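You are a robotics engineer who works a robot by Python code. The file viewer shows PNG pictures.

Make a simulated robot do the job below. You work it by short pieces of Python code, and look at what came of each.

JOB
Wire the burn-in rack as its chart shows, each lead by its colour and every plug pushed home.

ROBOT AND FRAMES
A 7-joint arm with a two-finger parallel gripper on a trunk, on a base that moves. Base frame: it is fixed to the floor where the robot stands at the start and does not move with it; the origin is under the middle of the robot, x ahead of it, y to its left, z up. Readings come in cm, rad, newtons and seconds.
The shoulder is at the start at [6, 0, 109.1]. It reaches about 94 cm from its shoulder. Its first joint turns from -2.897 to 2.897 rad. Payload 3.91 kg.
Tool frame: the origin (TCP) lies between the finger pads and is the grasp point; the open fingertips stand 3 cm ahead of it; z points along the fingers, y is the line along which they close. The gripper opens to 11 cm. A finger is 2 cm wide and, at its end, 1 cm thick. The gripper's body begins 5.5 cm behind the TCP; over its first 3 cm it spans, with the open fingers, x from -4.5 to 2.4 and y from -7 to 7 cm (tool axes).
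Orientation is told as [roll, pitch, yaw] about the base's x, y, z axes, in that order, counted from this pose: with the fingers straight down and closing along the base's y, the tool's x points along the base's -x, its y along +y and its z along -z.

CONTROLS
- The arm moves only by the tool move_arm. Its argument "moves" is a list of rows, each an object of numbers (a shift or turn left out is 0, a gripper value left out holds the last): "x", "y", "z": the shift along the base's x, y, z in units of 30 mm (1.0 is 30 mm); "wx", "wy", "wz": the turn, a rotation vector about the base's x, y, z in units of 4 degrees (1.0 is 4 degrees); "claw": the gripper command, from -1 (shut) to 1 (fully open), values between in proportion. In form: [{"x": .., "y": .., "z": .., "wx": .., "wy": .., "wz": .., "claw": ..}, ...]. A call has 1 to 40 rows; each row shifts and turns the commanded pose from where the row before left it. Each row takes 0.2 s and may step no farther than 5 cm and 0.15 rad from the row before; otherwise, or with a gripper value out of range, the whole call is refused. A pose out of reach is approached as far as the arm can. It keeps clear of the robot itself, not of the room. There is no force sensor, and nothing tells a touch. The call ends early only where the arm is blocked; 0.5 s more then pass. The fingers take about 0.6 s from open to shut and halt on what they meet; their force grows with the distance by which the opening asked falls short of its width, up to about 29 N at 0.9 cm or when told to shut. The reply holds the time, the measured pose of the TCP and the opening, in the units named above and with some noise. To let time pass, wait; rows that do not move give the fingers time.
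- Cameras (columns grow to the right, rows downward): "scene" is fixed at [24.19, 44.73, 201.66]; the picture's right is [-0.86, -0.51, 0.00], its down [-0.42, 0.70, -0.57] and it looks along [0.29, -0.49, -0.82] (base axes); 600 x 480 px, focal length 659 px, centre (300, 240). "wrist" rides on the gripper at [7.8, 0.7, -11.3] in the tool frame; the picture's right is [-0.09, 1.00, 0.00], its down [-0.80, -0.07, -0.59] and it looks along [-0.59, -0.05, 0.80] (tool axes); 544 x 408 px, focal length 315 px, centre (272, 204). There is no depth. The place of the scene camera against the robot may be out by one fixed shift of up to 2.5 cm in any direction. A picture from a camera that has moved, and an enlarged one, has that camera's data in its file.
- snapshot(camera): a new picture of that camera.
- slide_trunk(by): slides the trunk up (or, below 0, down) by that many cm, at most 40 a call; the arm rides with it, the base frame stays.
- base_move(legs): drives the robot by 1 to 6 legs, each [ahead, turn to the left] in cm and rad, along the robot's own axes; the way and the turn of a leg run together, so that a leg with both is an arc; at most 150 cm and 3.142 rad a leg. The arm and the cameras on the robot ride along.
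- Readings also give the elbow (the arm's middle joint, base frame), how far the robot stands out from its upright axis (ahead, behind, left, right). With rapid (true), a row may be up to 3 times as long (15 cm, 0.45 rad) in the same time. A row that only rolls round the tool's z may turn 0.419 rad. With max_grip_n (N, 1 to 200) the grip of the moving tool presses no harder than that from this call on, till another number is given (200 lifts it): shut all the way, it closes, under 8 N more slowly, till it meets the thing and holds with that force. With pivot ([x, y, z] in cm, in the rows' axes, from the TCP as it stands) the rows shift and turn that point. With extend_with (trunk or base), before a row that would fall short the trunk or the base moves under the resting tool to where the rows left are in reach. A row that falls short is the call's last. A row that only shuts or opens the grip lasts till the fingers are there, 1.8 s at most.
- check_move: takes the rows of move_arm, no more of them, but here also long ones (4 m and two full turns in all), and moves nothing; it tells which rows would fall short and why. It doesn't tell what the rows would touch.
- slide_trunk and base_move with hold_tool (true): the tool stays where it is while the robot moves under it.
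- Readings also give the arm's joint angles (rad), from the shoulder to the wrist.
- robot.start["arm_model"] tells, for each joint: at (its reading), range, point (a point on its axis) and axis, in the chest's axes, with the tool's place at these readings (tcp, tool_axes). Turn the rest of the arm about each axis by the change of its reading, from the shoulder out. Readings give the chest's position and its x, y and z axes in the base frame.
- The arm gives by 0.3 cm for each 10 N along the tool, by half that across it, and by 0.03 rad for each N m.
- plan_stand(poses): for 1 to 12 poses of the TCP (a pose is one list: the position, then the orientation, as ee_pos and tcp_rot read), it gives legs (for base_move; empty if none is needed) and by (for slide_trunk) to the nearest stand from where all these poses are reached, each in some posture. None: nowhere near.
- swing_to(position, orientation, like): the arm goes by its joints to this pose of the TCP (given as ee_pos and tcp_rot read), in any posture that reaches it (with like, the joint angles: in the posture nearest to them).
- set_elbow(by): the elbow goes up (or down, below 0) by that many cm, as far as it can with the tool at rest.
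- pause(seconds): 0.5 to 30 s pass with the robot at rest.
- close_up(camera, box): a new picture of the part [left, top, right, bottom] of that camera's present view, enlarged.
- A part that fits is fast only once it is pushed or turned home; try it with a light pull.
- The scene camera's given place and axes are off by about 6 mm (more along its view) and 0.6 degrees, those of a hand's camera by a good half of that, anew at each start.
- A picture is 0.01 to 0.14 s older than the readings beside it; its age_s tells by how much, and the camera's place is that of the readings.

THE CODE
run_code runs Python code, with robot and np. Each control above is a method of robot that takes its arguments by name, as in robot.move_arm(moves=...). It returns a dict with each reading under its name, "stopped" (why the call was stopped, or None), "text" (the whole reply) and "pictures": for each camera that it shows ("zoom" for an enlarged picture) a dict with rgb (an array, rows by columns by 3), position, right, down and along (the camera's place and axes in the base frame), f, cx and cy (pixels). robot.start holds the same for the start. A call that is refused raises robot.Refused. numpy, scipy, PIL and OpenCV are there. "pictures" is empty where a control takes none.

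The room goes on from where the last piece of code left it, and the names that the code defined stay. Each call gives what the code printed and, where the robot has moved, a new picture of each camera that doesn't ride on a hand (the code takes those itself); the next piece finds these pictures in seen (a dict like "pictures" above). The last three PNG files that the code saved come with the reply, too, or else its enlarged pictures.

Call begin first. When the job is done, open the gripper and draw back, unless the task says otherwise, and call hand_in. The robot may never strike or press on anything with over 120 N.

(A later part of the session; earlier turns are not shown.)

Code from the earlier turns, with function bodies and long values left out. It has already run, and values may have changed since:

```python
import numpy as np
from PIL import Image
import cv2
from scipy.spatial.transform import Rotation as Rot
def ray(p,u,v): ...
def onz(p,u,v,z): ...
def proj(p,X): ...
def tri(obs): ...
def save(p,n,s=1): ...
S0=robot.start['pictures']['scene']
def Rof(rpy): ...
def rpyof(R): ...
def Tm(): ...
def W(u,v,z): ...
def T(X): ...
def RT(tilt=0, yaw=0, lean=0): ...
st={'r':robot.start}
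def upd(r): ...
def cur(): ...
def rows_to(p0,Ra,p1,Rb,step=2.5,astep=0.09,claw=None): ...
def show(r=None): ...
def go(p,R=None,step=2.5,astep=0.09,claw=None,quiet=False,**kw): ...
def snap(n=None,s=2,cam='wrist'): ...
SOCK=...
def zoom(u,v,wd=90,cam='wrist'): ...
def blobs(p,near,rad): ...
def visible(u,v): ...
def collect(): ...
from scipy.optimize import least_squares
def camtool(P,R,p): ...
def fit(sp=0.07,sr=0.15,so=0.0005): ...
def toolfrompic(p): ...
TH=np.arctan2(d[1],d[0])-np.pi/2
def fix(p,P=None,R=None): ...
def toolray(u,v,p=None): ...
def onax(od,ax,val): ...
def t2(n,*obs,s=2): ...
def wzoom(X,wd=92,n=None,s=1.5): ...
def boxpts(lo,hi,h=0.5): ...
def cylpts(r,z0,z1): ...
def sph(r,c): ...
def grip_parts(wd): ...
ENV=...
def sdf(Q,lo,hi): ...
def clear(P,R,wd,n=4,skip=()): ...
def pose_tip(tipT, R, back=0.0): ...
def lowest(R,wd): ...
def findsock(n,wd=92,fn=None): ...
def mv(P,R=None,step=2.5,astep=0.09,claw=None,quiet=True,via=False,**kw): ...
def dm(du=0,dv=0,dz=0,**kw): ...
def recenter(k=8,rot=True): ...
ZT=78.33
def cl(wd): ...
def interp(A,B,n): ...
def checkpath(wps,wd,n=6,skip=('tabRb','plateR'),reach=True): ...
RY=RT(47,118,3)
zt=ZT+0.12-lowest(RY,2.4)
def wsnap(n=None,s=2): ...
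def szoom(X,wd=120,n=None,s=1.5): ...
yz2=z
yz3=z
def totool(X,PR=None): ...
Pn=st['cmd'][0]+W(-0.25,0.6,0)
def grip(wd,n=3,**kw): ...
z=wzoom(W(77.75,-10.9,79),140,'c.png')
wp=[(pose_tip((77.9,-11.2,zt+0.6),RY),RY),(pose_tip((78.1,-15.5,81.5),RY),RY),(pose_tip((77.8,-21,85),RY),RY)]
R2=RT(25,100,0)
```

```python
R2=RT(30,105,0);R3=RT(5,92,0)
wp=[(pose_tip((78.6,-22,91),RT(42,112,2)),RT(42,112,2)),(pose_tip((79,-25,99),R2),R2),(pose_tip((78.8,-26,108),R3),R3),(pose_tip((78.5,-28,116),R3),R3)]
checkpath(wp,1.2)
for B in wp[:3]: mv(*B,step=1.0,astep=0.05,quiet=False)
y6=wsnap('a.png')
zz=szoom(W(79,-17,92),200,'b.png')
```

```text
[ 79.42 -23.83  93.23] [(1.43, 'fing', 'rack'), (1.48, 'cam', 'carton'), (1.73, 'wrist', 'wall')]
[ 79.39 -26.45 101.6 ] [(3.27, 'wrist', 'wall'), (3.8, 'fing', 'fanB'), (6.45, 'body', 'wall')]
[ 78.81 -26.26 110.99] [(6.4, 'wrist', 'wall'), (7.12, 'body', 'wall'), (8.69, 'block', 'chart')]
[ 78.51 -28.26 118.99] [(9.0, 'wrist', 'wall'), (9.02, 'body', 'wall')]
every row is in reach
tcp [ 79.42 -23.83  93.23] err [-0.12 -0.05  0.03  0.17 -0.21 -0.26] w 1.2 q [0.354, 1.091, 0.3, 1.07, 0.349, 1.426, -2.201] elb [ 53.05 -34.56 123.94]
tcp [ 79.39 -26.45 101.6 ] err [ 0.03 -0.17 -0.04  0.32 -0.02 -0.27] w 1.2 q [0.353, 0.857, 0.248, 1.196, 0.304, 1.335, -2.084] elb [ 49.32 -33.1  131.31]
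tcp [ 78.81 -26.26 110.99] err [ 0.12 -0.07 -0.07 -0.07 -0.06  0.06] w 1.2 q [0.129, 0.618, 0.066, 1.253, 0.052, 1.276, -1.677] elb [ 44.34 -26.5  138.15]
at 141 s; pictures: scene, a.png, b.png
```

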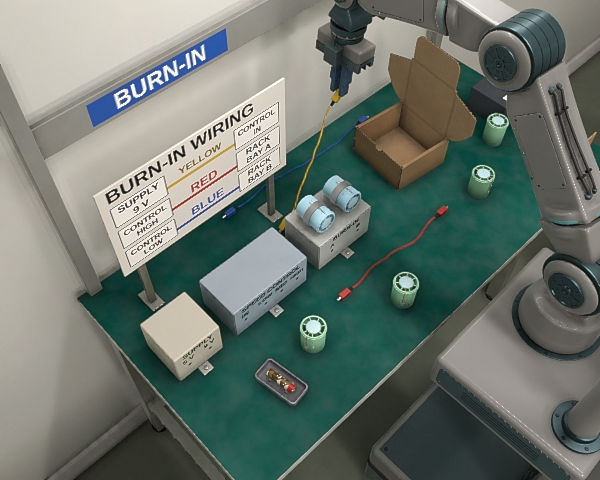

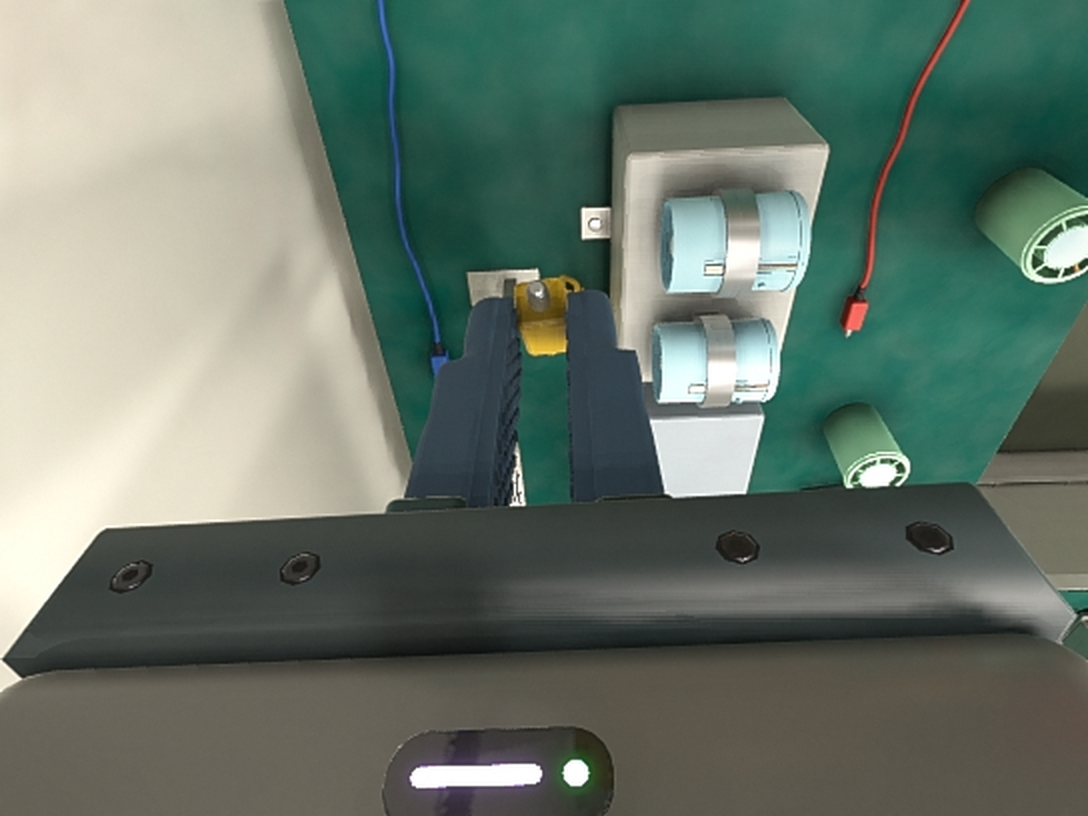

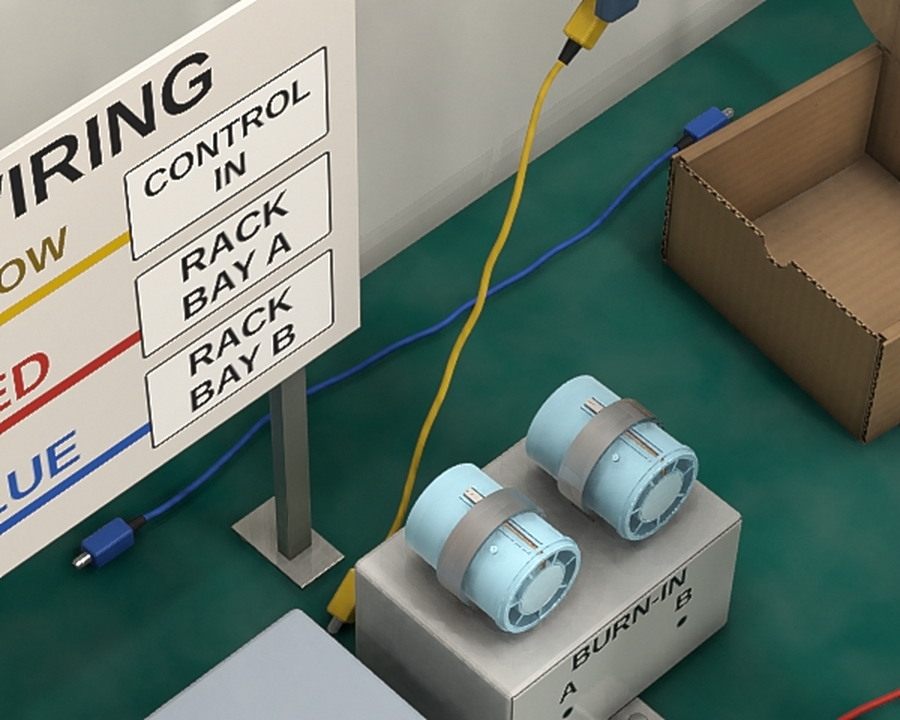

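```python
mv(pose_tip((79,-27,113),R3),R3,step=0.5,quiet=False)
mv(pose_tip((78.5,-30,118),R3),R3,step=0.6,quiet=False)
upd(robot.pause(seconds=2))
zz=szoom(W(79,-24,98),220,'a.png')
mv(pose_tip((58,-31,119),R3),R3,step=1.2,quiet=False)
upd(robot.pause(seconds=2))
y7=wsnap('b.png')
```

```text
tcp [ 79.01 -27.26 115.99] err [-0.08  0.06 -0.14  0.05 -0.11  0.05] w 1.2 q [0.147, 0.604, 0.07, 1.136, 0.051, 1.408, -1.684] elb [ 43.9  -26.71 138.46]
tcp [ 78.51 -30.26 120.99] err [-0.04 -0.03 -0.13  0.16 -0.22 -0.07] w 1.2 q [0.194, 0.6, 0.066, 1.002, 0.052, 1.552, -1.726] elb [ 43.63 -27.88 138.42]
tcp [ 58.01 -31.26 121.99] err [-0.11 -0.01 -0.19  0.22 -0.28  0.1 ] w 1.2 q [0.297, 0.028, 0.044, 1.789, 0.089, 1.347, -1.861] elb [ 23.94 -25.24 147.4 ]
at 156 s; pictures: scene, a.png, b.png
```

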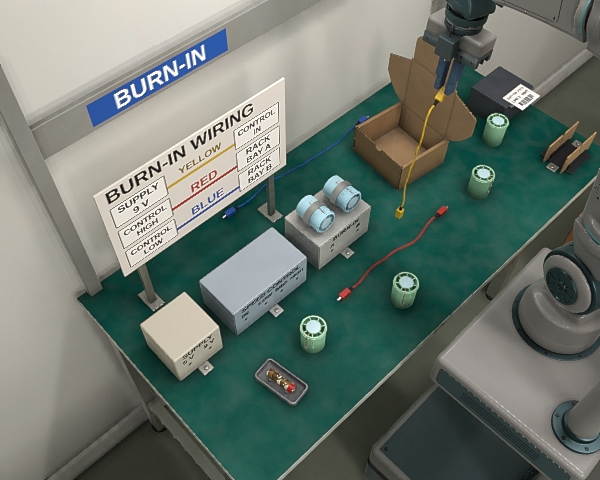

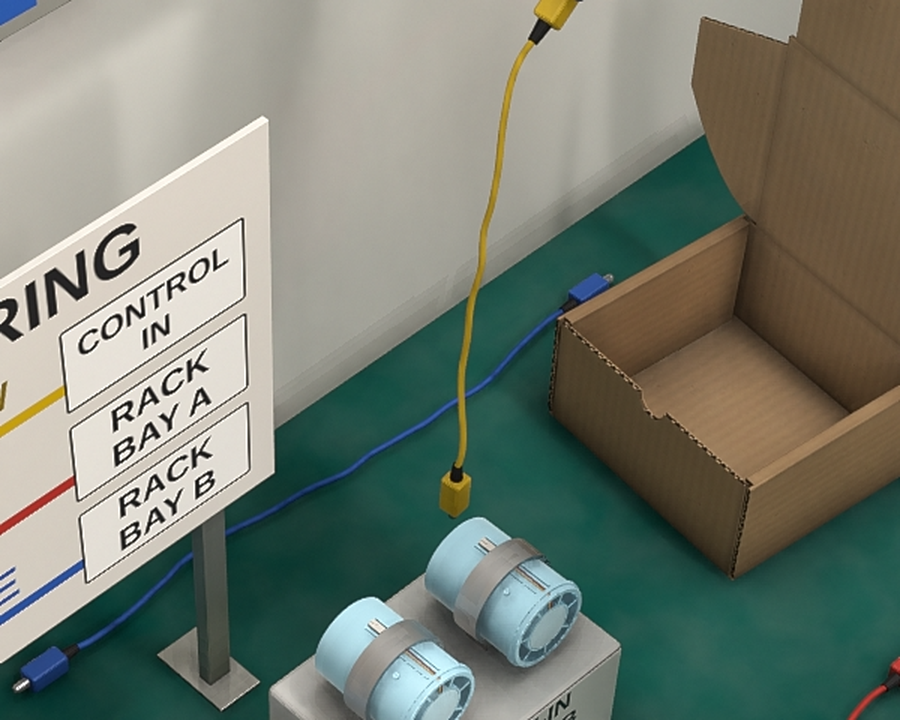

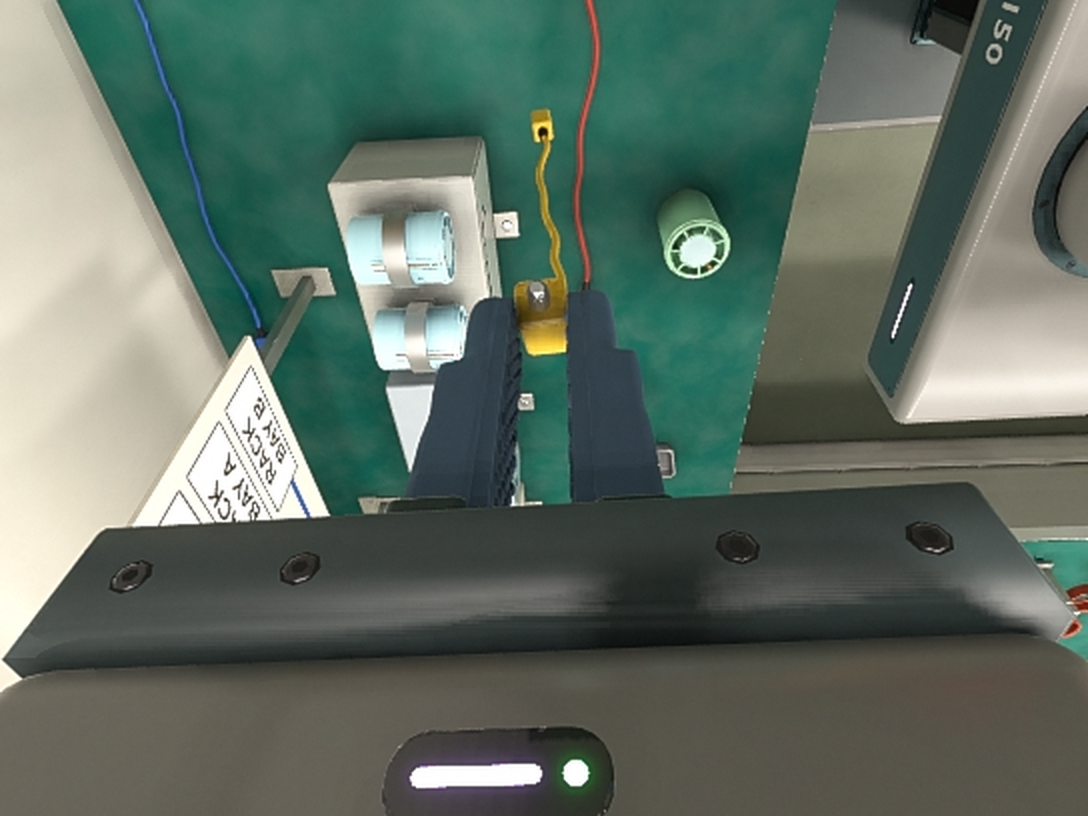

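```python
R4=RT(0,90,0)
wp=[(pose_tip((58,-25,125),R4),R4),(pose_tip((58,10,125),R4),R4),(pose_tip((57,22,119),R4),R4)]
checkpath(wp,1.2)
for B in wp: mv(*B,step=1.3,astep=0.05,quiet=False)
upd(robot.pause(seconds=3))
y8=wsnap('a.png')
zz=szoom(W(57,24,92),220,'b.png')
```

```text
[ 58. -25. 128.] [(25.15, 'fing', 'lid'), (25.4, 'body', 'chart'), (25.41, 'fing', 'chart')]
[ 58.  10. 128.] [(23.18, 'fing', 'chart'), (24.05, 'body', 'chart')]
[ 57.  22. 122.] [(21.56, 'body', 'chart'), (22.95, 'fing', 'chart')]
every row is in reach
tcp [ 58. -25. 128.] err [-0.02 -0.11  0.04  0.4  -0.06 -0.17] w 1.2 q [0.194, -0.01, 0.14, 1.655, 0.009, 1.496, -1.606] elb [ 22.69 -24.   147.19]
tcp [ 58.  10. 128.] err [ 0.15  0.02 -0.05  0.23 -0.23 -0.06] w 1.2 q [-0.384, 0.375, 0.473, 1.196, -0.166, 1.604, -0.73] elb [ 34.14 -15.45 143.27]
tcp [ 57.  22. 122.] err [ 0.09 -0.05 -0.15  0.23 -0.23 -0.06] w 1.2 q [-0.627, 0.62, 0.468, 0.99, -0.264, 1.58, -0.538] elb [ 38.11  -7.76 138.06]
at 171 s; pictures: scene, a.png, b.png
```

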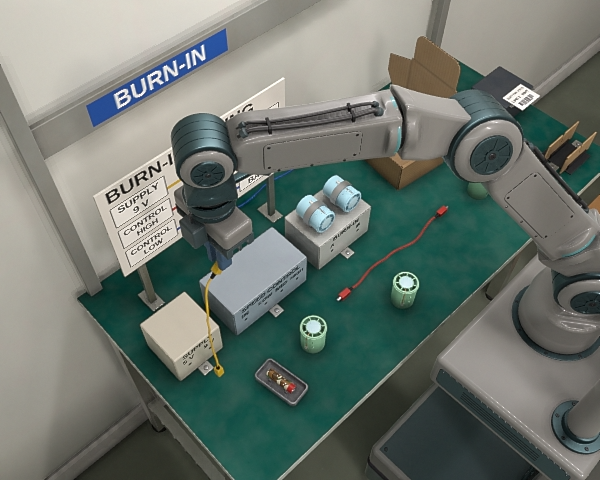

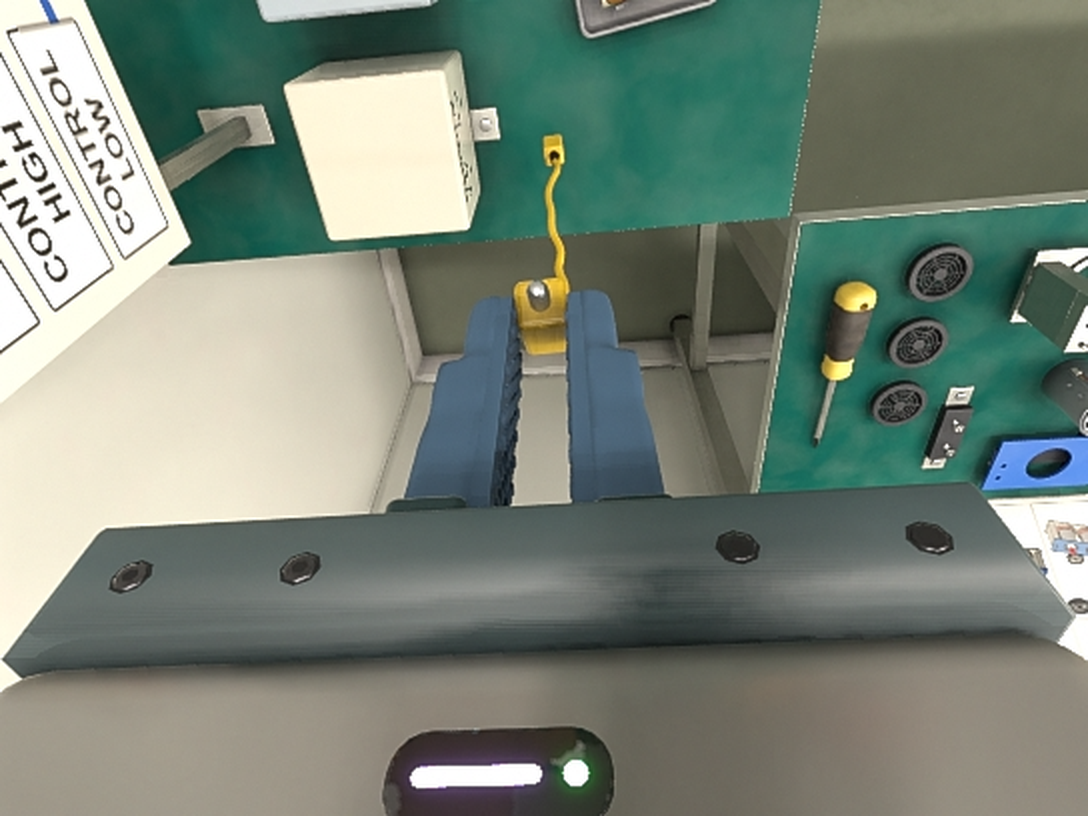

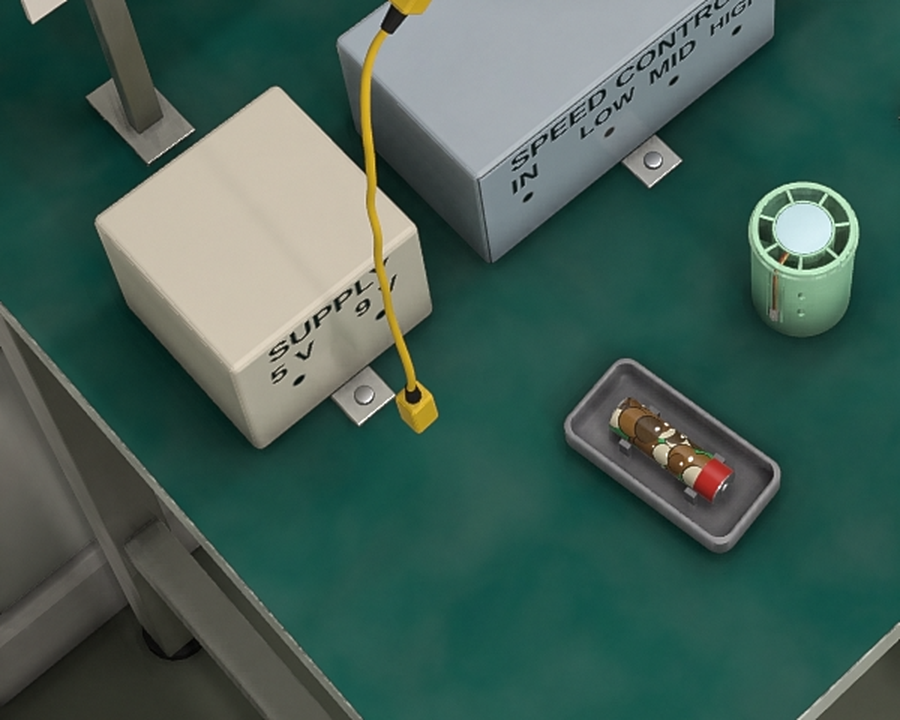

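```python
sobs=[]
for n,X in SOCK.items():
    if n=='9V': continue
    z=szoom(X,100);bs=[b for b in blobs(z,proj(z,X),55) if 12<b[2]<28]
    if bs: b=bs[0];sobs.append((X,(b[0]+.5-z['cx'])/z['f'],(b[1]+.5-z['cy'])/z['f']));print(n,np.round(np.array(b[:2])-proj(z,X),1),round(b[2],1))
for X,(u,v) in ((W(80.5,22.6,78.6),(195,131)),(W(80.5,25.6,78.6),(150,162))):
    sobs.append((X,(u/1.5-zz['cx'])/zz['f'],(v/1.5-zz['cy'])/zz['f']))
Cs0=np.array([S0['right'],S0['down'],S0['along']]).T
def rs(x):
    C=Rot.from_rotvec(x[3:]).as_matrix()@Cs0;o=[]
    for i,(X,a,b) in enumerate(sobs):
        d=C.T@(X-S0['position']-x[:3]);s=0.0005 if i<len(sobs)-2 else 0.002;o+=[(d[0]/d[2]-a)/s,(d[1]/d[2]-b)/s]
    return np.r_[o,x[:3]/1.5,x[3:]/0.01]
s=least_squares(rs,np.zeros(6));xs=s.x;print(xs[:3],np.degrees(xs[3:]),s.fun)
def sfix(p):
    q=dict(p);C=Rot.from_rotvec(xs[3:]).as_matrix()@Cs0;q['position']=S0['position']+xs[:3];q['right'],q['down'],q['along']=C.T;return q
def szoom(X,wd=120,n=None,s=1.5):
    u,v=proj(sfix(S0),X);z=sfix(zoom(u,v,wd,'scene'))
    if n: save(z,n,s)
    return z
X,e=tri([(sfix(zz),413/1.5,396/1.5),(y8,555/2,155/2)]);print(T(X),e)
print('table left edge',T(onz(y8,200,127,ZT)),T(onz(y8,390,108,ZT)),'tray',T(onz(y8,290,18,ZT+1.2)),T(onz(y8,357,2,ZT+1.2)))
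```

```text
B [ -3.2 -31.6] 16.0
A [ -3.6 -34.5] 16.2
HIGH [ -5.  -37.8] 16.5
MID [ -5.5 -39.1] 16.8
LOW [ -6.4 -40.5] 17.0
IN [ -7.1 -42.3] 17.5
5V [-10.4 -46.6] 19.7
[-0.87  1.17 -1.02] [-0.28  0.09  0.34] [ 0.11 -0.45 -0.16 -0.05 -0.16  0.15 -0.17  0.17 -0.07  0.2  -0.1   0.33
  0.37  0.26  0.52 -1.6   0.14 -0.89 -0.58  0.78 -0.68 -0.48  0.16  0.59]
[57.09 26.19 87.91] [array([0.4, 0. ]), array([-0.1,  0.1])]
table left edge [72.22 36.27 78.33] [37.92 35.56 78.33] tray [54.75 20.16 79.53] [45.08 19.01 79.53]
at 171 s; pictures: 274_zoom.png, 275_zoom.png, 276_zoom.png
```

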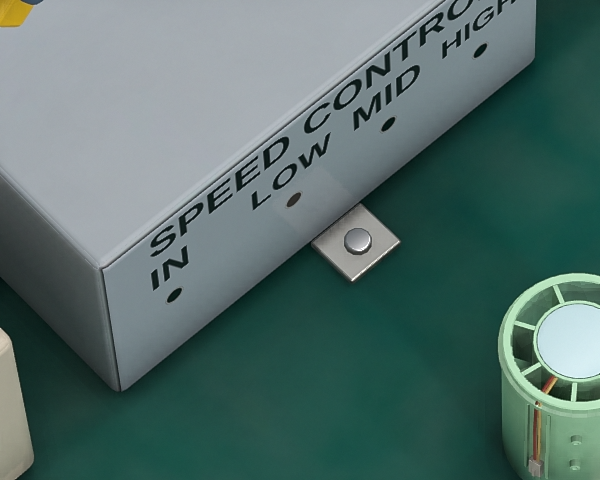

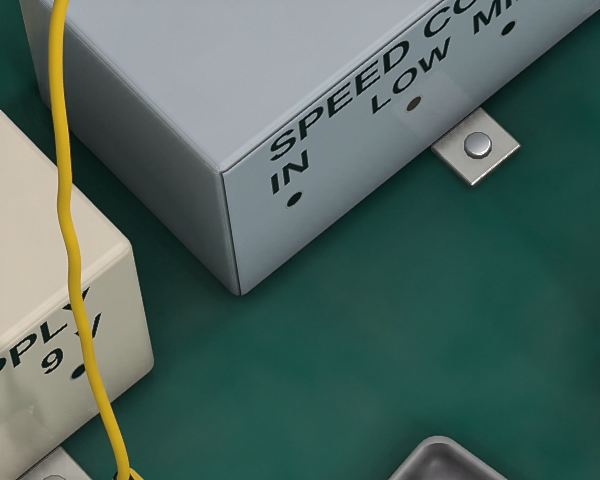

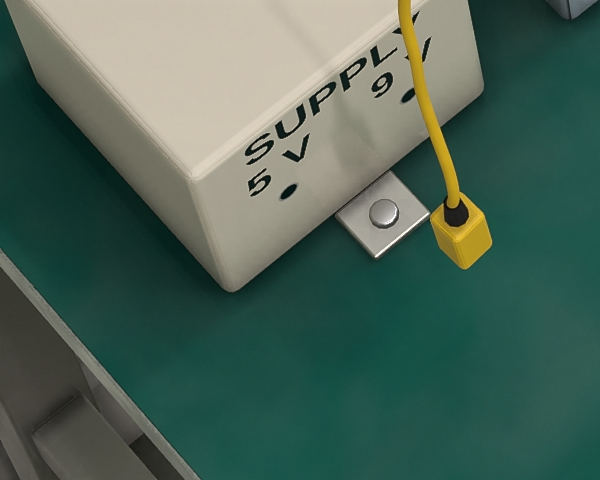

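```python
ENV['tray']=([44.8,13.3,70],[55.8,20.4,80.2])
def tp(tip,*a):
    R=RT(*a);return (pose_tip(tip,R),R)
wp=[tp((57,22.5,113.6),0,90),tp((53,22.5,110.5),0,90),tp((46,23,104),0,90),tp((40.5,20,97),10,90),tp((40,13,88),25,95),tp((41.5,7,81),38,100)]
checkpath(wp,1.2)
for B in wp[:3]: mv(*B,step=0.8,astep=0.05,quiet=False)
zz=szoom(W(52,24,88),180,'a.png')
for B in wp[3:5]: mv(*B,step=0.8,astep=0.05,quiet=False)
zz=szoom(W(48,20,80),180,'b.png')
```

```text
[ 57.   22.5 116.6] [(19.75, 'body', 'chart'), (22.65, 'fing', 'chart')]
[ 53.   22.5 113.5] [(20.3, 'body', 'chart'), (23.29, 'fing', 'chart'), (25.03, 'flange', 'chart')]
[ 46.  23. 107.] [(21.83, 'fing', 'fan1'), (23.48, 'fing', 'sup'), (24.35, 'fing', 'ctl')]
[40.5  19.48 99.95] [(15.9, 'fing', 'fan1'), (16.84, 'fing', 'tray')]
[40.11 11.74 90.72] [(7.99, 'fing', 'fan1'), (8.08, 'fing', 'tray')]
[41.82  5.18 83.36] [(1.35, 'cam', 'fan2'), (1.92, 'body', 'fan1'), (5.42, 'fing', 'tray')]
every row is in reach
tcp [ 57.   22.5 116.6] err [ 0.07  0.1  -0.05  0.23 -0.23 -0.06] w 1.2 q [-0.614, 0.632, 0.461, 1.124, -0.267, 1.435, -0.52] elb [ 38.67  -7.72 137.77]
tcp [ 53.   22.5 113.5] err [ 0.05  0.05 -0.01  0.23 -0.29  0.  ] w 1.2 q [-0.628, 0.571, 0.471, 1.319, -0.257, 1.304, -0.452] elb [ 37.23  -8.54 139.33]
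tcp [ 46.  23. 107.] err [ 0.03  0.16 -0.05  0.23 -0.23 -0.06] w 1.2 q [-0.698, 0.536, 0.476, 1.576, -0.267, 1.089, -0.311] elb [ 35.1   -7.96 140.1 ]
tcp [40.5  19.48 99.95] err [ 0.02  0.03 -0.08 -0.09 -0.28 -0.1 ] w 1.2 q [-0.656, 0.442, 0.503, 1.981, -0.237, 0.621, -0.265] elb [ 33.39 -10.27 142.18]
tcp [40.11 11.74 90.72] err [ 0.04  0.04 -0.05  0.19 -0.45 -0.23] w 1.2 q [-0.344, 0.548, 0.607, 2.375, -0.281, -0.021, -0.524] elb [ 39.77 -14.07 140.05]
at 184 s; pictures: scene, a.png, b.png
```

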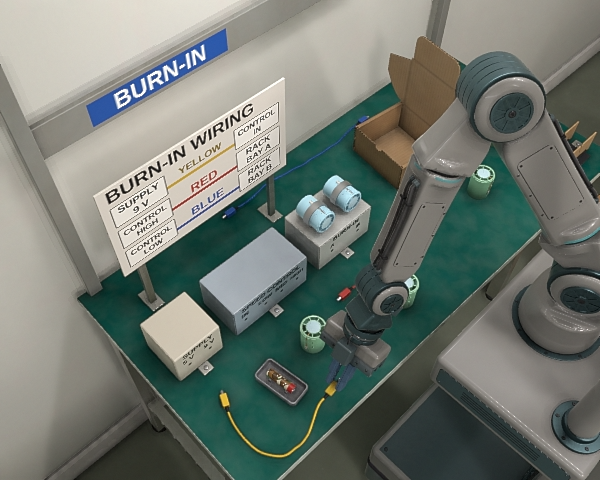

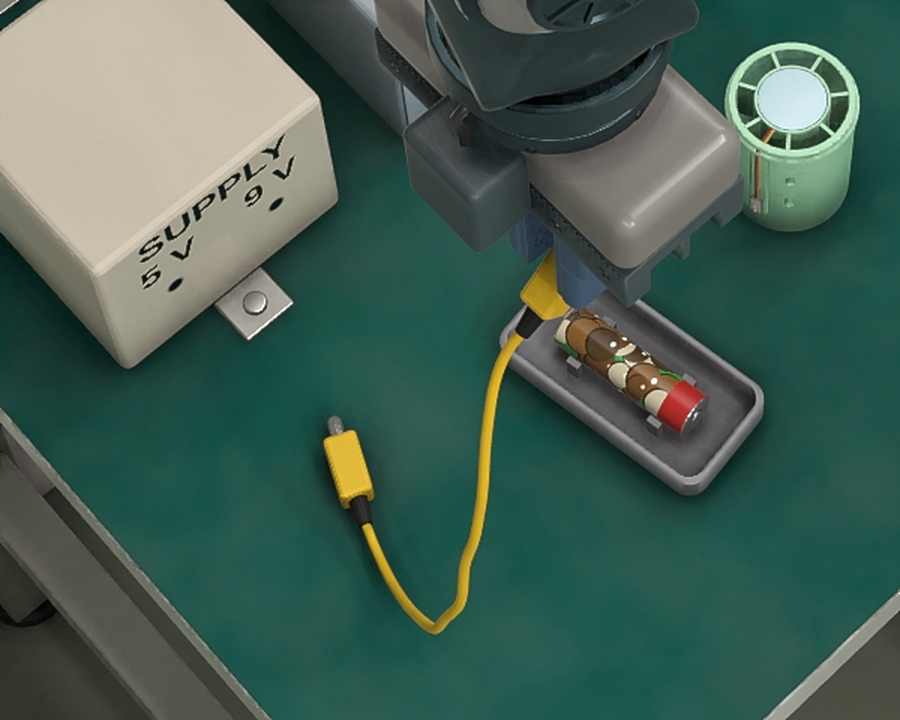

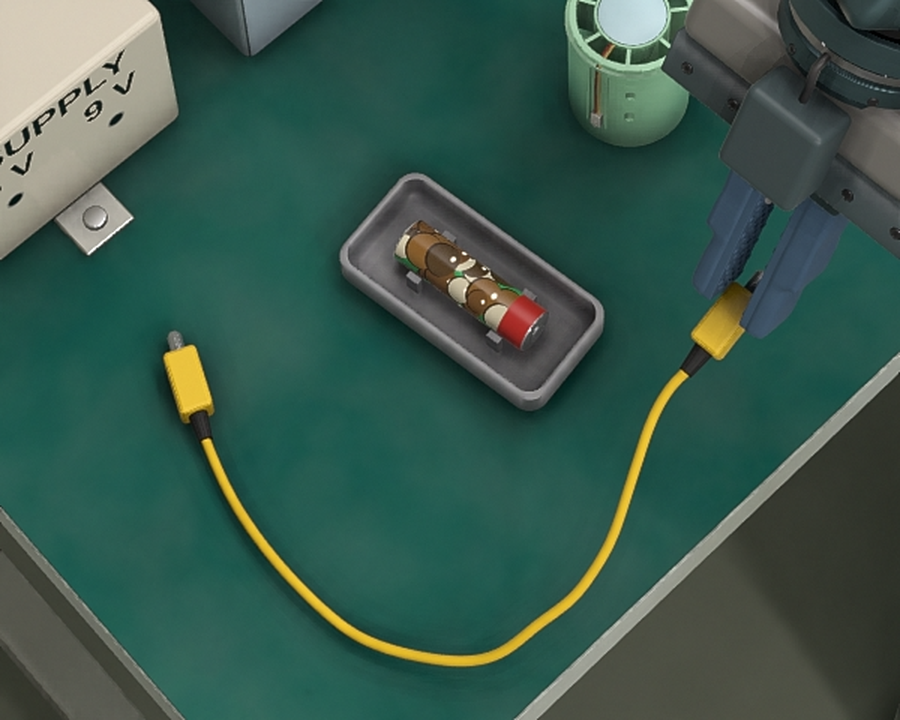

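```python
wp=[tp((41.8,8,83.5),28,102),tp((42.5,6.3,80.1),30,105)]
checkpath(wp,3.0)
for B in wp: mv(*B,step=0.6,astep=0.04,quiet=False)
zz=szoom(W(46,14,80),160,'a.png')
```

```text
[42.09  6.62 86.15] [(3.68, 'body', 'fan1'), (3.75, 'fing', 'fan1'), (6.2, 'fing', 'tray')]
[42.89  4.85 82.7 ] [(0.98, 'body', 'fan1'), (2.4, 'fing', 'fan1')]
every row is in reach
tcp [42.09  6.62 86.15] err [ 0.07  0.14 -0.13  0.03 -0.05 -0.28] w 1.2 q [-0.12, 0.717, 0.63, 2.421, -0.483, -0.106, -0.689] elb [ 46.34 -17.97 135.9 ]
tcp [42.89  4.85 82.7 ] err [ 0.06  0.24 -0.04  0.31 -0.17 -0.36] w 1.2 q [-0.068, 0.838, 0.583, 2.403, -0.581, -0.164, -0.771] elb [ 49.19 -19.19 132.38]
at 189 s; pictures: scene, a.png
```

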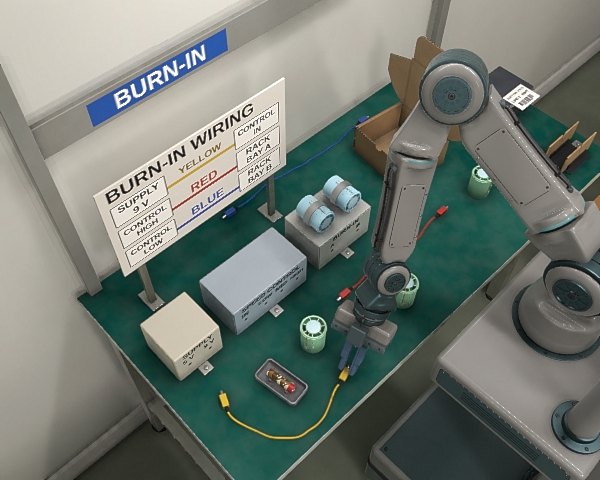

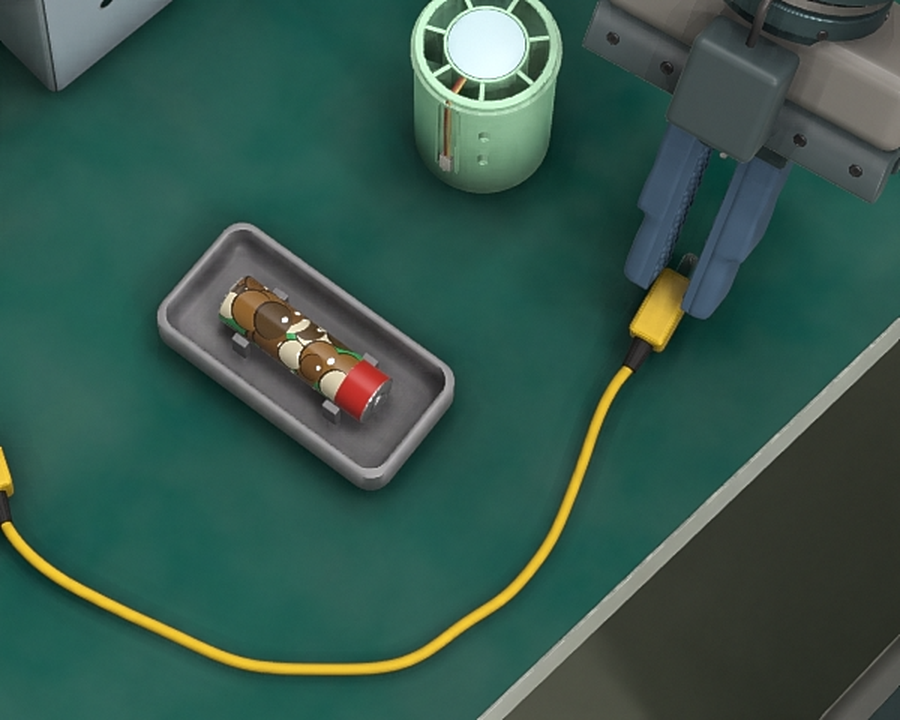

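```python
grip(2.0,2);grip(3.2,2)
dm(-0.5,0,4,step=1);mv(*tp((43,12,97),10,90),quiet=False)
zz=szoom(W(47,18,79),180,'b.png')
print(T(onz(zz,0,0,ZT)))
mv(*tp((50,26,92),15,25),quiet=False)
k1=wsnap('a.png')
kz1=wzoom(W(54,28,79),110,'c.png')
```

```text
grip 2.0 None [ 0.07  0.23 -0.05]
grip 3.17 None [ 0.08  0.25 -0.06]
tcp [43.   11.48 99.95] err [ 0.18  0.3   0.17  0.03 -0.23  0.08] w 3.17 q [-0.253, 0.379, 0.773, 2.155, -0.311, 0.579, -0.335] elb [ 34.7  -16.74 143.67]
[71.58 20.63 78.33]
tcp [49.3  25.67 94.9 ] err [ 0.02  0.13  0.06 -0.4  -0.45 -0.12] w 3.17 q [-0.976, 0.668, 0.126, 1.693, -0.429, 0.616, 0.981] elb [ 33.15  -1.32 136.96]
at 197 s; pictures: scene, b.png, a.png, c.png
```

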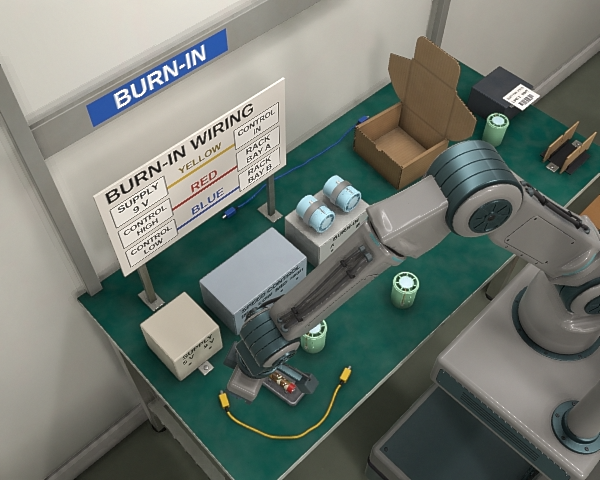

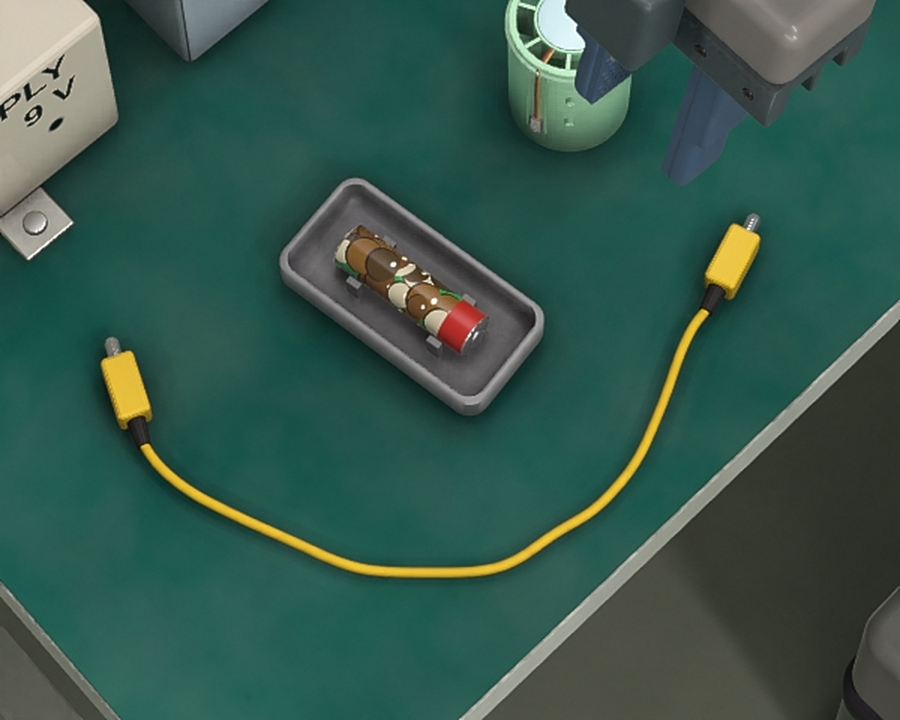

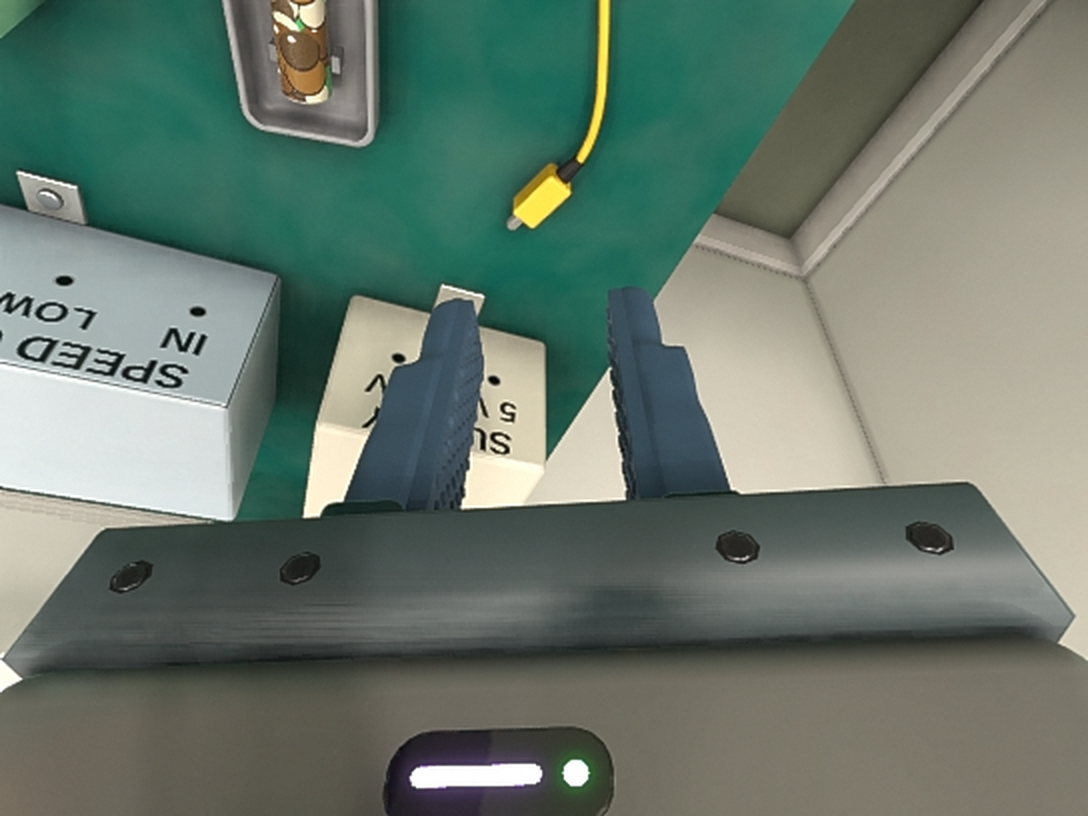

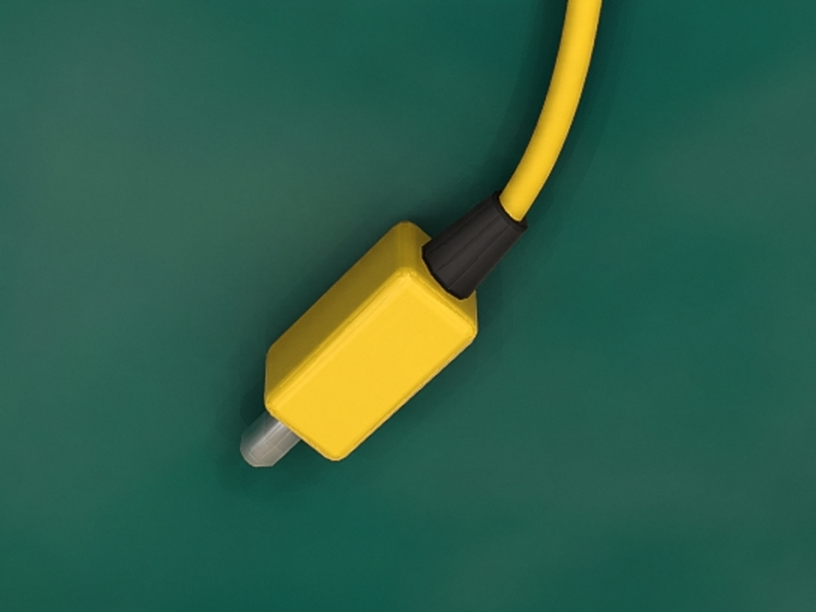

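```python
pin=T(onz(kz1,252/1.5,456/1.5,ZT+.6));boot=T(onz(kz1,513/1.5,206/1.5,ZT+.6))
cs=np.array([T(onz(kz1,u/1.5,v/1.5,ZT+1.17)) for u,v in ((402,270),(480,333),(335,463),(261,405))])
print(pin,boot,np.linalg.norm(pin-boot),np.degrees(np.arctan2(*(pin-boot)[1::-1])));print(cs,cs.mean(0),np.linalg.norm(cs-np.roll(cs,1,0),axis=1))
print('scene',[T(onz(zz,u/1.5,v/1.5,ZT+.6)) for u,v in ((111,340),(144,446),(754,215),(706,313))])
print(t2('pin',(kz1,252,456),(zz,111,341),s=1.5),t2('boot',(kz1,513,206),(zz,144,446),s=1.5))
```

```text
[56.6  26.92 78.93] [52.37 28.68 78.93] 4.586320192521388 -22.670552462334214
[[53.22 27.65 79.5 ]
 [53.67 28.79 79.5 ]
 [55.95 27.79 79.5 ]
 [55.47 26.69 79.5 ]] [54.58 27.73 79.5 ] [2.45 1.23 2.49 1.21]
scene [array([56.64, 26.91, 78.93]), array([52.48, 28.71, 78.93]), array([43.11,  4.97, 78.93]), array([41.53,  9.3 , 78.93])]
pin [56.58 26.93 78.94] [(0.5, -0.4), (0.1, -0.3)]
boot [52.46 28.71 78.84] [(-1.3, 1.7), (0.3, 0.5)]
[61.71 10.87 78.94] [58.21 13.69 78.84]
at 197 s; pictures: none, as the robot has not moved
```

```python
TILT=20
def grasp_pose(c,head,tilt=None,back=0.15,gap=0.12):
    tilt=TILT if tilt is None else tilt
    R=RT(tilt,head);h=np.radians(head)
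    tip=np.array([c[0]-back*np.cos(h),c[1]-back*np.sin(h),ZT+gap+np.sin(np.radians(tilt))])
    return pose_tip(tip,R),R
LOC=[]
def look(n=None):
    # picture with pose = commanded + local mean residual
    p=snap(n);P1,R1=toolfrompic(p);P2,R2=cur();Pc,Rc=st['cmd']
    rv=(Rot.from_matrix(R1@Rc.T).as_rotvec()+Rot.from_matrix(R2@Rc.T).as_rotvec())/2
    LOC.append((Pc.copy(),Rc.copy(),(P1+P2)/2-Pc,rv))
    near=[l for l in LOC[-8:] if np.linalg.norm(l[0]-Pc)<5 and np.linalg.norm(Rot.from_matrix(l[1]@Rc.T).as_rotvec())<0.06]
    dp=np.mean([l[2] for l in near],0);dr=np.mean([l[3] for l in near],0)
    st['off']=(dp,dr);st['PR']=(Pc+dp,Rot.from_rotvec(dr).as_matrix()@Rc)
    print('look n',len(near),'this',T(LOC[-1][2]),'mean',T(dp),T(np.degrees(dr)))
    return fix(p,*st['PR'])
def mvc(P,R,**kw):
    dp,dr=st['off'];return mv(np.array(P)-dp,Rot.from_rotvec(-dr).as_matrix()@R,**kw)
G=grasp_pose((54.58,27.73),-23)
checkpath([(G[0]+[0,0,6],G[1]),G],3.0)
mv(G[0]+[0,0,6],G[1],step=1.5);look()
mvc(G[0]+[0,0,3.5],G[1],step=1);look()
mvc(G[0]+[0,0,1.8],G[1],step=1,quiet=False);k2=look('a.png')
kz2=wzoom(W(54.58,27.73,79),110,'c.png')
```

```text
[53.5  28.19 87.61] [(6.83, 'fing', 'tray'), (7.52, 'fing', 'sup')]
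[53.5  28.19 81.61] [(4.72, 'fing', 'tray'), (7.35, 'body', 'tray'), (7.52, 'fing', 'sup')]
every row is in reach
look n 1 this [0.08 0.21 0.02] mean [0.08 0.21 0.02] [-0.4   0.07 -0.52]
look n 2 this [ 0.18  0.1  -0.04] mean [ 0.13  0.16 -0.01] [-0.45 -0.09 -0.48]
tcp [53.36 28.03 83.42] err [ 0.15  0.14 -0.09 -0.18 -0.01 -0.38] w 3.17 q [-1.192, 1.04, -0.18, 1.354, -0.281, 0.752, 1.728] elb [ 32.29   8.32 125.34]
look n 3 this [ 0.19  0.14 -0.07] mean [ 0.15  0.15 -0.03] [-0.35 -0.09 -0.46]
at 201 s; pictures: scene, a.png, c.png
```

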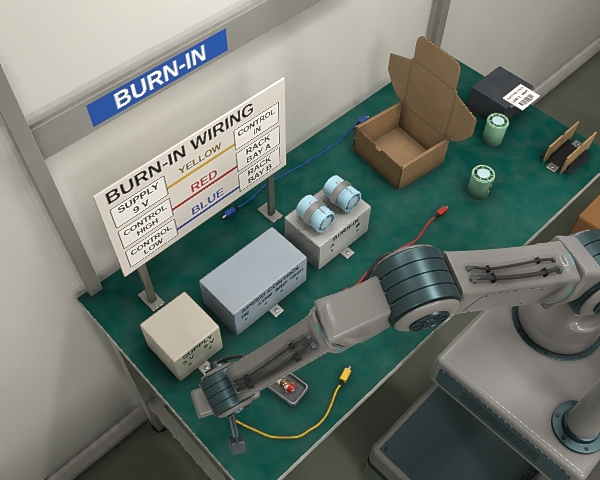

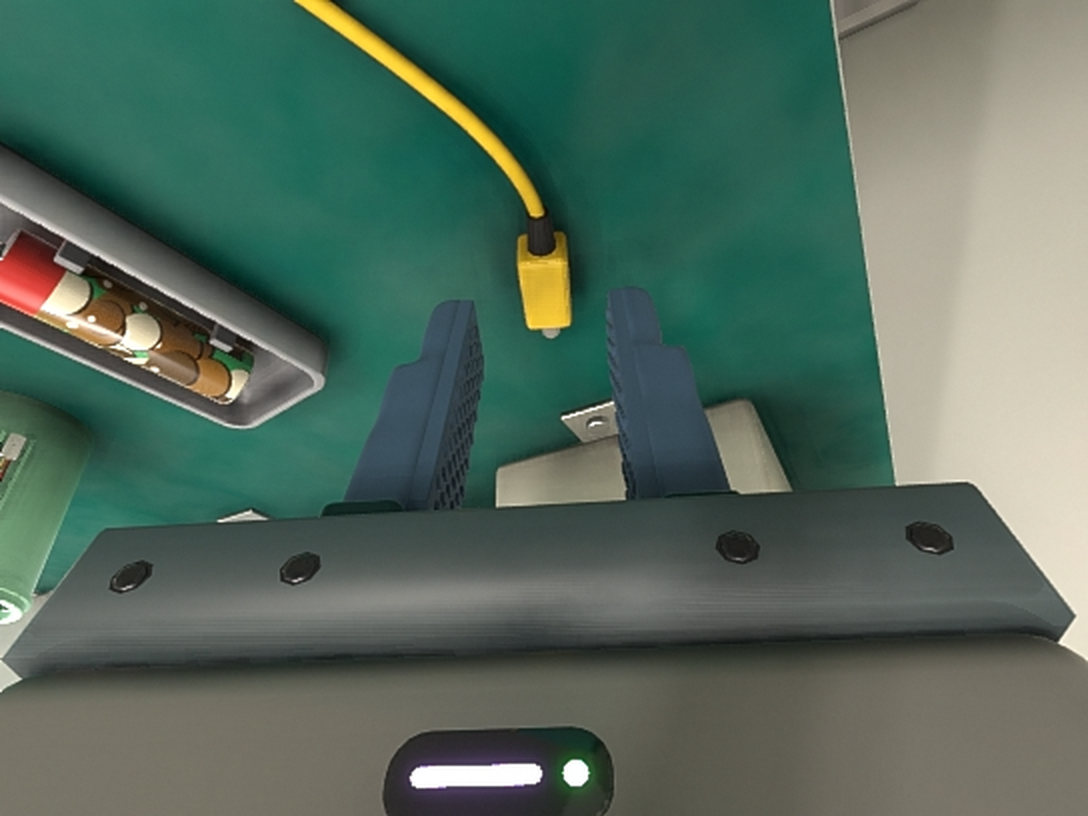

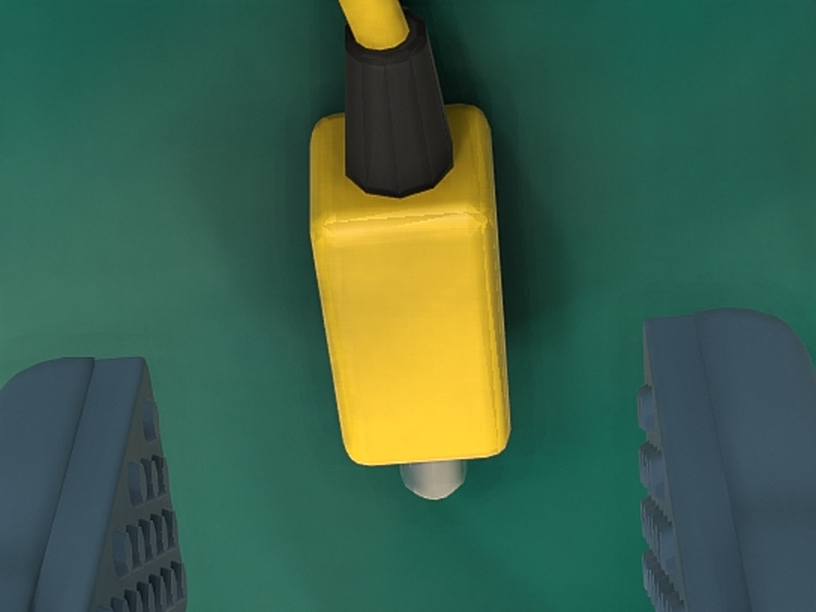

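```python
from PIL import ImageDraw
DIM=dict(L=2.5,Wd=1.25,r=0.13,pl=1.0,pr=0.25,bl=1.1)
_g=np.array([[np.cos(a)*np.cos(b),np.sin(a)*np.cos(b),np.sin(b)] for a in np.linspace(0,np.pi/2,5) for b in np.linspace(0,np.pi/2,5)])
_S=np.array([[i,j,k] for i in(-1,1) for j in(-1,1) for k in(-1,1)])
def bodypts(D=None):
    D=D or DIM;h=np.array([D['L'],D['Wd'],D['Wd']])/2-D['r'];return np.concatenate([(h+D['r']*_g)*s for s in _S])
def ring(x,r): a=np.linspace(0,2*np.pi,24,endpoint=False);return np.c_[np.full(24,x),r*np.cos(a),r*np.sin(a)]
def pinpts(): D=DIM;x=D['L']/2;return np.r_[ring(x,D['pr']),ring(x+D['pl']-0.15,D['pr']),ring(x+D['pl'],D['pr']*0.55)]
def bootpts(): D=DIM;x=-D['L']/2;return np.r_[ring(x,0.38),ring(x-D['bl'],0.27)]
def projN(p,X):
    d=X-p['position'];z=d@p['along'];return np.c_[p['cx']+p['f']*(d@p['right'])/z,p['cy']+p['f']*(d@p['down'])/z]
from scipy.spatial import ConvexHull
def hulldist(q,pts):
    E=ConvexHull(q).equations;return (pts@E[:,:2].T+E[:,2]).max(1)
def cmask(rgb,col):
    h=cv2.cvtColor(cv2.GaussianBlur(rgb,(0,0),0.7),cv2.COLOR_RGB2HSV).astype(int);H,S,V=h[...,0],h[...,1],h[...,2]
    if col=='y': return (H>12)&(H<42)&(S>120)&(V>45)
    if col=='r': return ((H<14)|(H>168))&(S>100)&(V>40)
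    if col=='b': return (H>103)&(H<122)&(S>160)&(V>50)
def edgepts(p,col,c,Rp,band=14):
    m=cmask(p['rgb'],col).astype(np.uint8);m=cv2.morphologyEx(m,cv2.MORPH_CLOSE,np.ones((3,3),np.uint8))
    cs,_=cv2.findContours(m,cv2.RETR_EXTERNAL,cv2.CHAIN_APPROX_NONE);pts=np.concatenate([k[:,0] for k in cs]).astype(float)+.5
    d=hulldist(projN(p,bodypts()@Rp.T+c),pts);db=hulldist(projN(p,bootpts()@Rp.T+c),pts)
    return pts[(np.abs(d)<band)&(db>6)]
def overlay(p,c,Rp,n,s=1.5,pts=None,extra=()):
    im=Image.fromarray(p['rgb']);im=im.resize((int(im.width*s),int(im.height*s)),Image.LANCZOS);dr=ImageDraw.Draw(im)
    for M in (bodypts(),pinpts(),bootpts()):
        q=projN(p,M@Rp.T+c)*s;h=ConvexHull(q).vertices;dr.line([tuple(q[i]) for i in list(h)+[h[0]]],fill=(255,0,255))
    if pts is not None:
        for u,v in pts[::6]*s: dr.point((u,v),fill=(255,255,255))
    for X in extra:
        u,v=proj(p,X)*s;dr.line([u-6,v,u+6,v],fill=(0,255,255));dr.line([u,v-6,u,v+6],fill=(0,255,255))
    im.save(n)
def Rhead(h): return Rot.from_euler('z',TH+np.radians(h)).as_matrix()
def fit_table(views,col,c,head,dims=False,freez=False):
    x=np.array([c[0],c[1],head,0,DIM['L'],DIM['Wd'],DIM['r']],float)
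    def un(x):
        D=dict(DIM,L=x[4],Wd=x[5],r=x[6]) if dims else DIM
        return W(x[0],x[1],ZT+D['Wd']/2+x[3]),Rhead(x[2]),D
    for band in (40,15,6):
        cc,Rp,D=un(x);E=[edgepts(p,col,cc,Rp,band) for p in views];x0=x.copy()
        def f(x):
            cc,Rp,D=un(x);B=bodypts(D)@Rp.T+cc
            return np.r_[np.concatenate([hulldist(projN(p,B),e)+0.5 for p,e in zip(views,E)]),x[3]*(3 if freez else 1000),(x[4:]-x0[4:])*3]
        s=least_squares(f,x,loss='soft_l1');x=s.x
    print('fit',np.round(x,3).tolist(),'medres',np.median(np.abs(s.fun)).round(2),[len(e) for e in E]);return x,un(x),E
x,(cc,Rp,D),E=fit_table([kz1,kz2],'y',(54.58,27.73),-23,dims=True)
x,(cc,Rp,D),E=fit_table([kz1,kz2,szoom(W(43,7,79),100)][:2],'y',x[:2],x[2],dims=True,freez=True)
DIM.update(D)
overlay(kz1,cc,Rp,'a.png',pts=E[0]);overlay(kz2,cc,Rp,'b.png',pts=E[1])
```

```text
fit [54.586, 27.773, -23.29, -0.09, 2.547, 1.283, 0.176] medres 0.49 [316, 593]
fit [54.593, 27.77, -23.303, -0.1, 2.553, 1.285, 0.18] medres 0.53 [316, 593]
at 201 s; pictures: a.png, b.png
```

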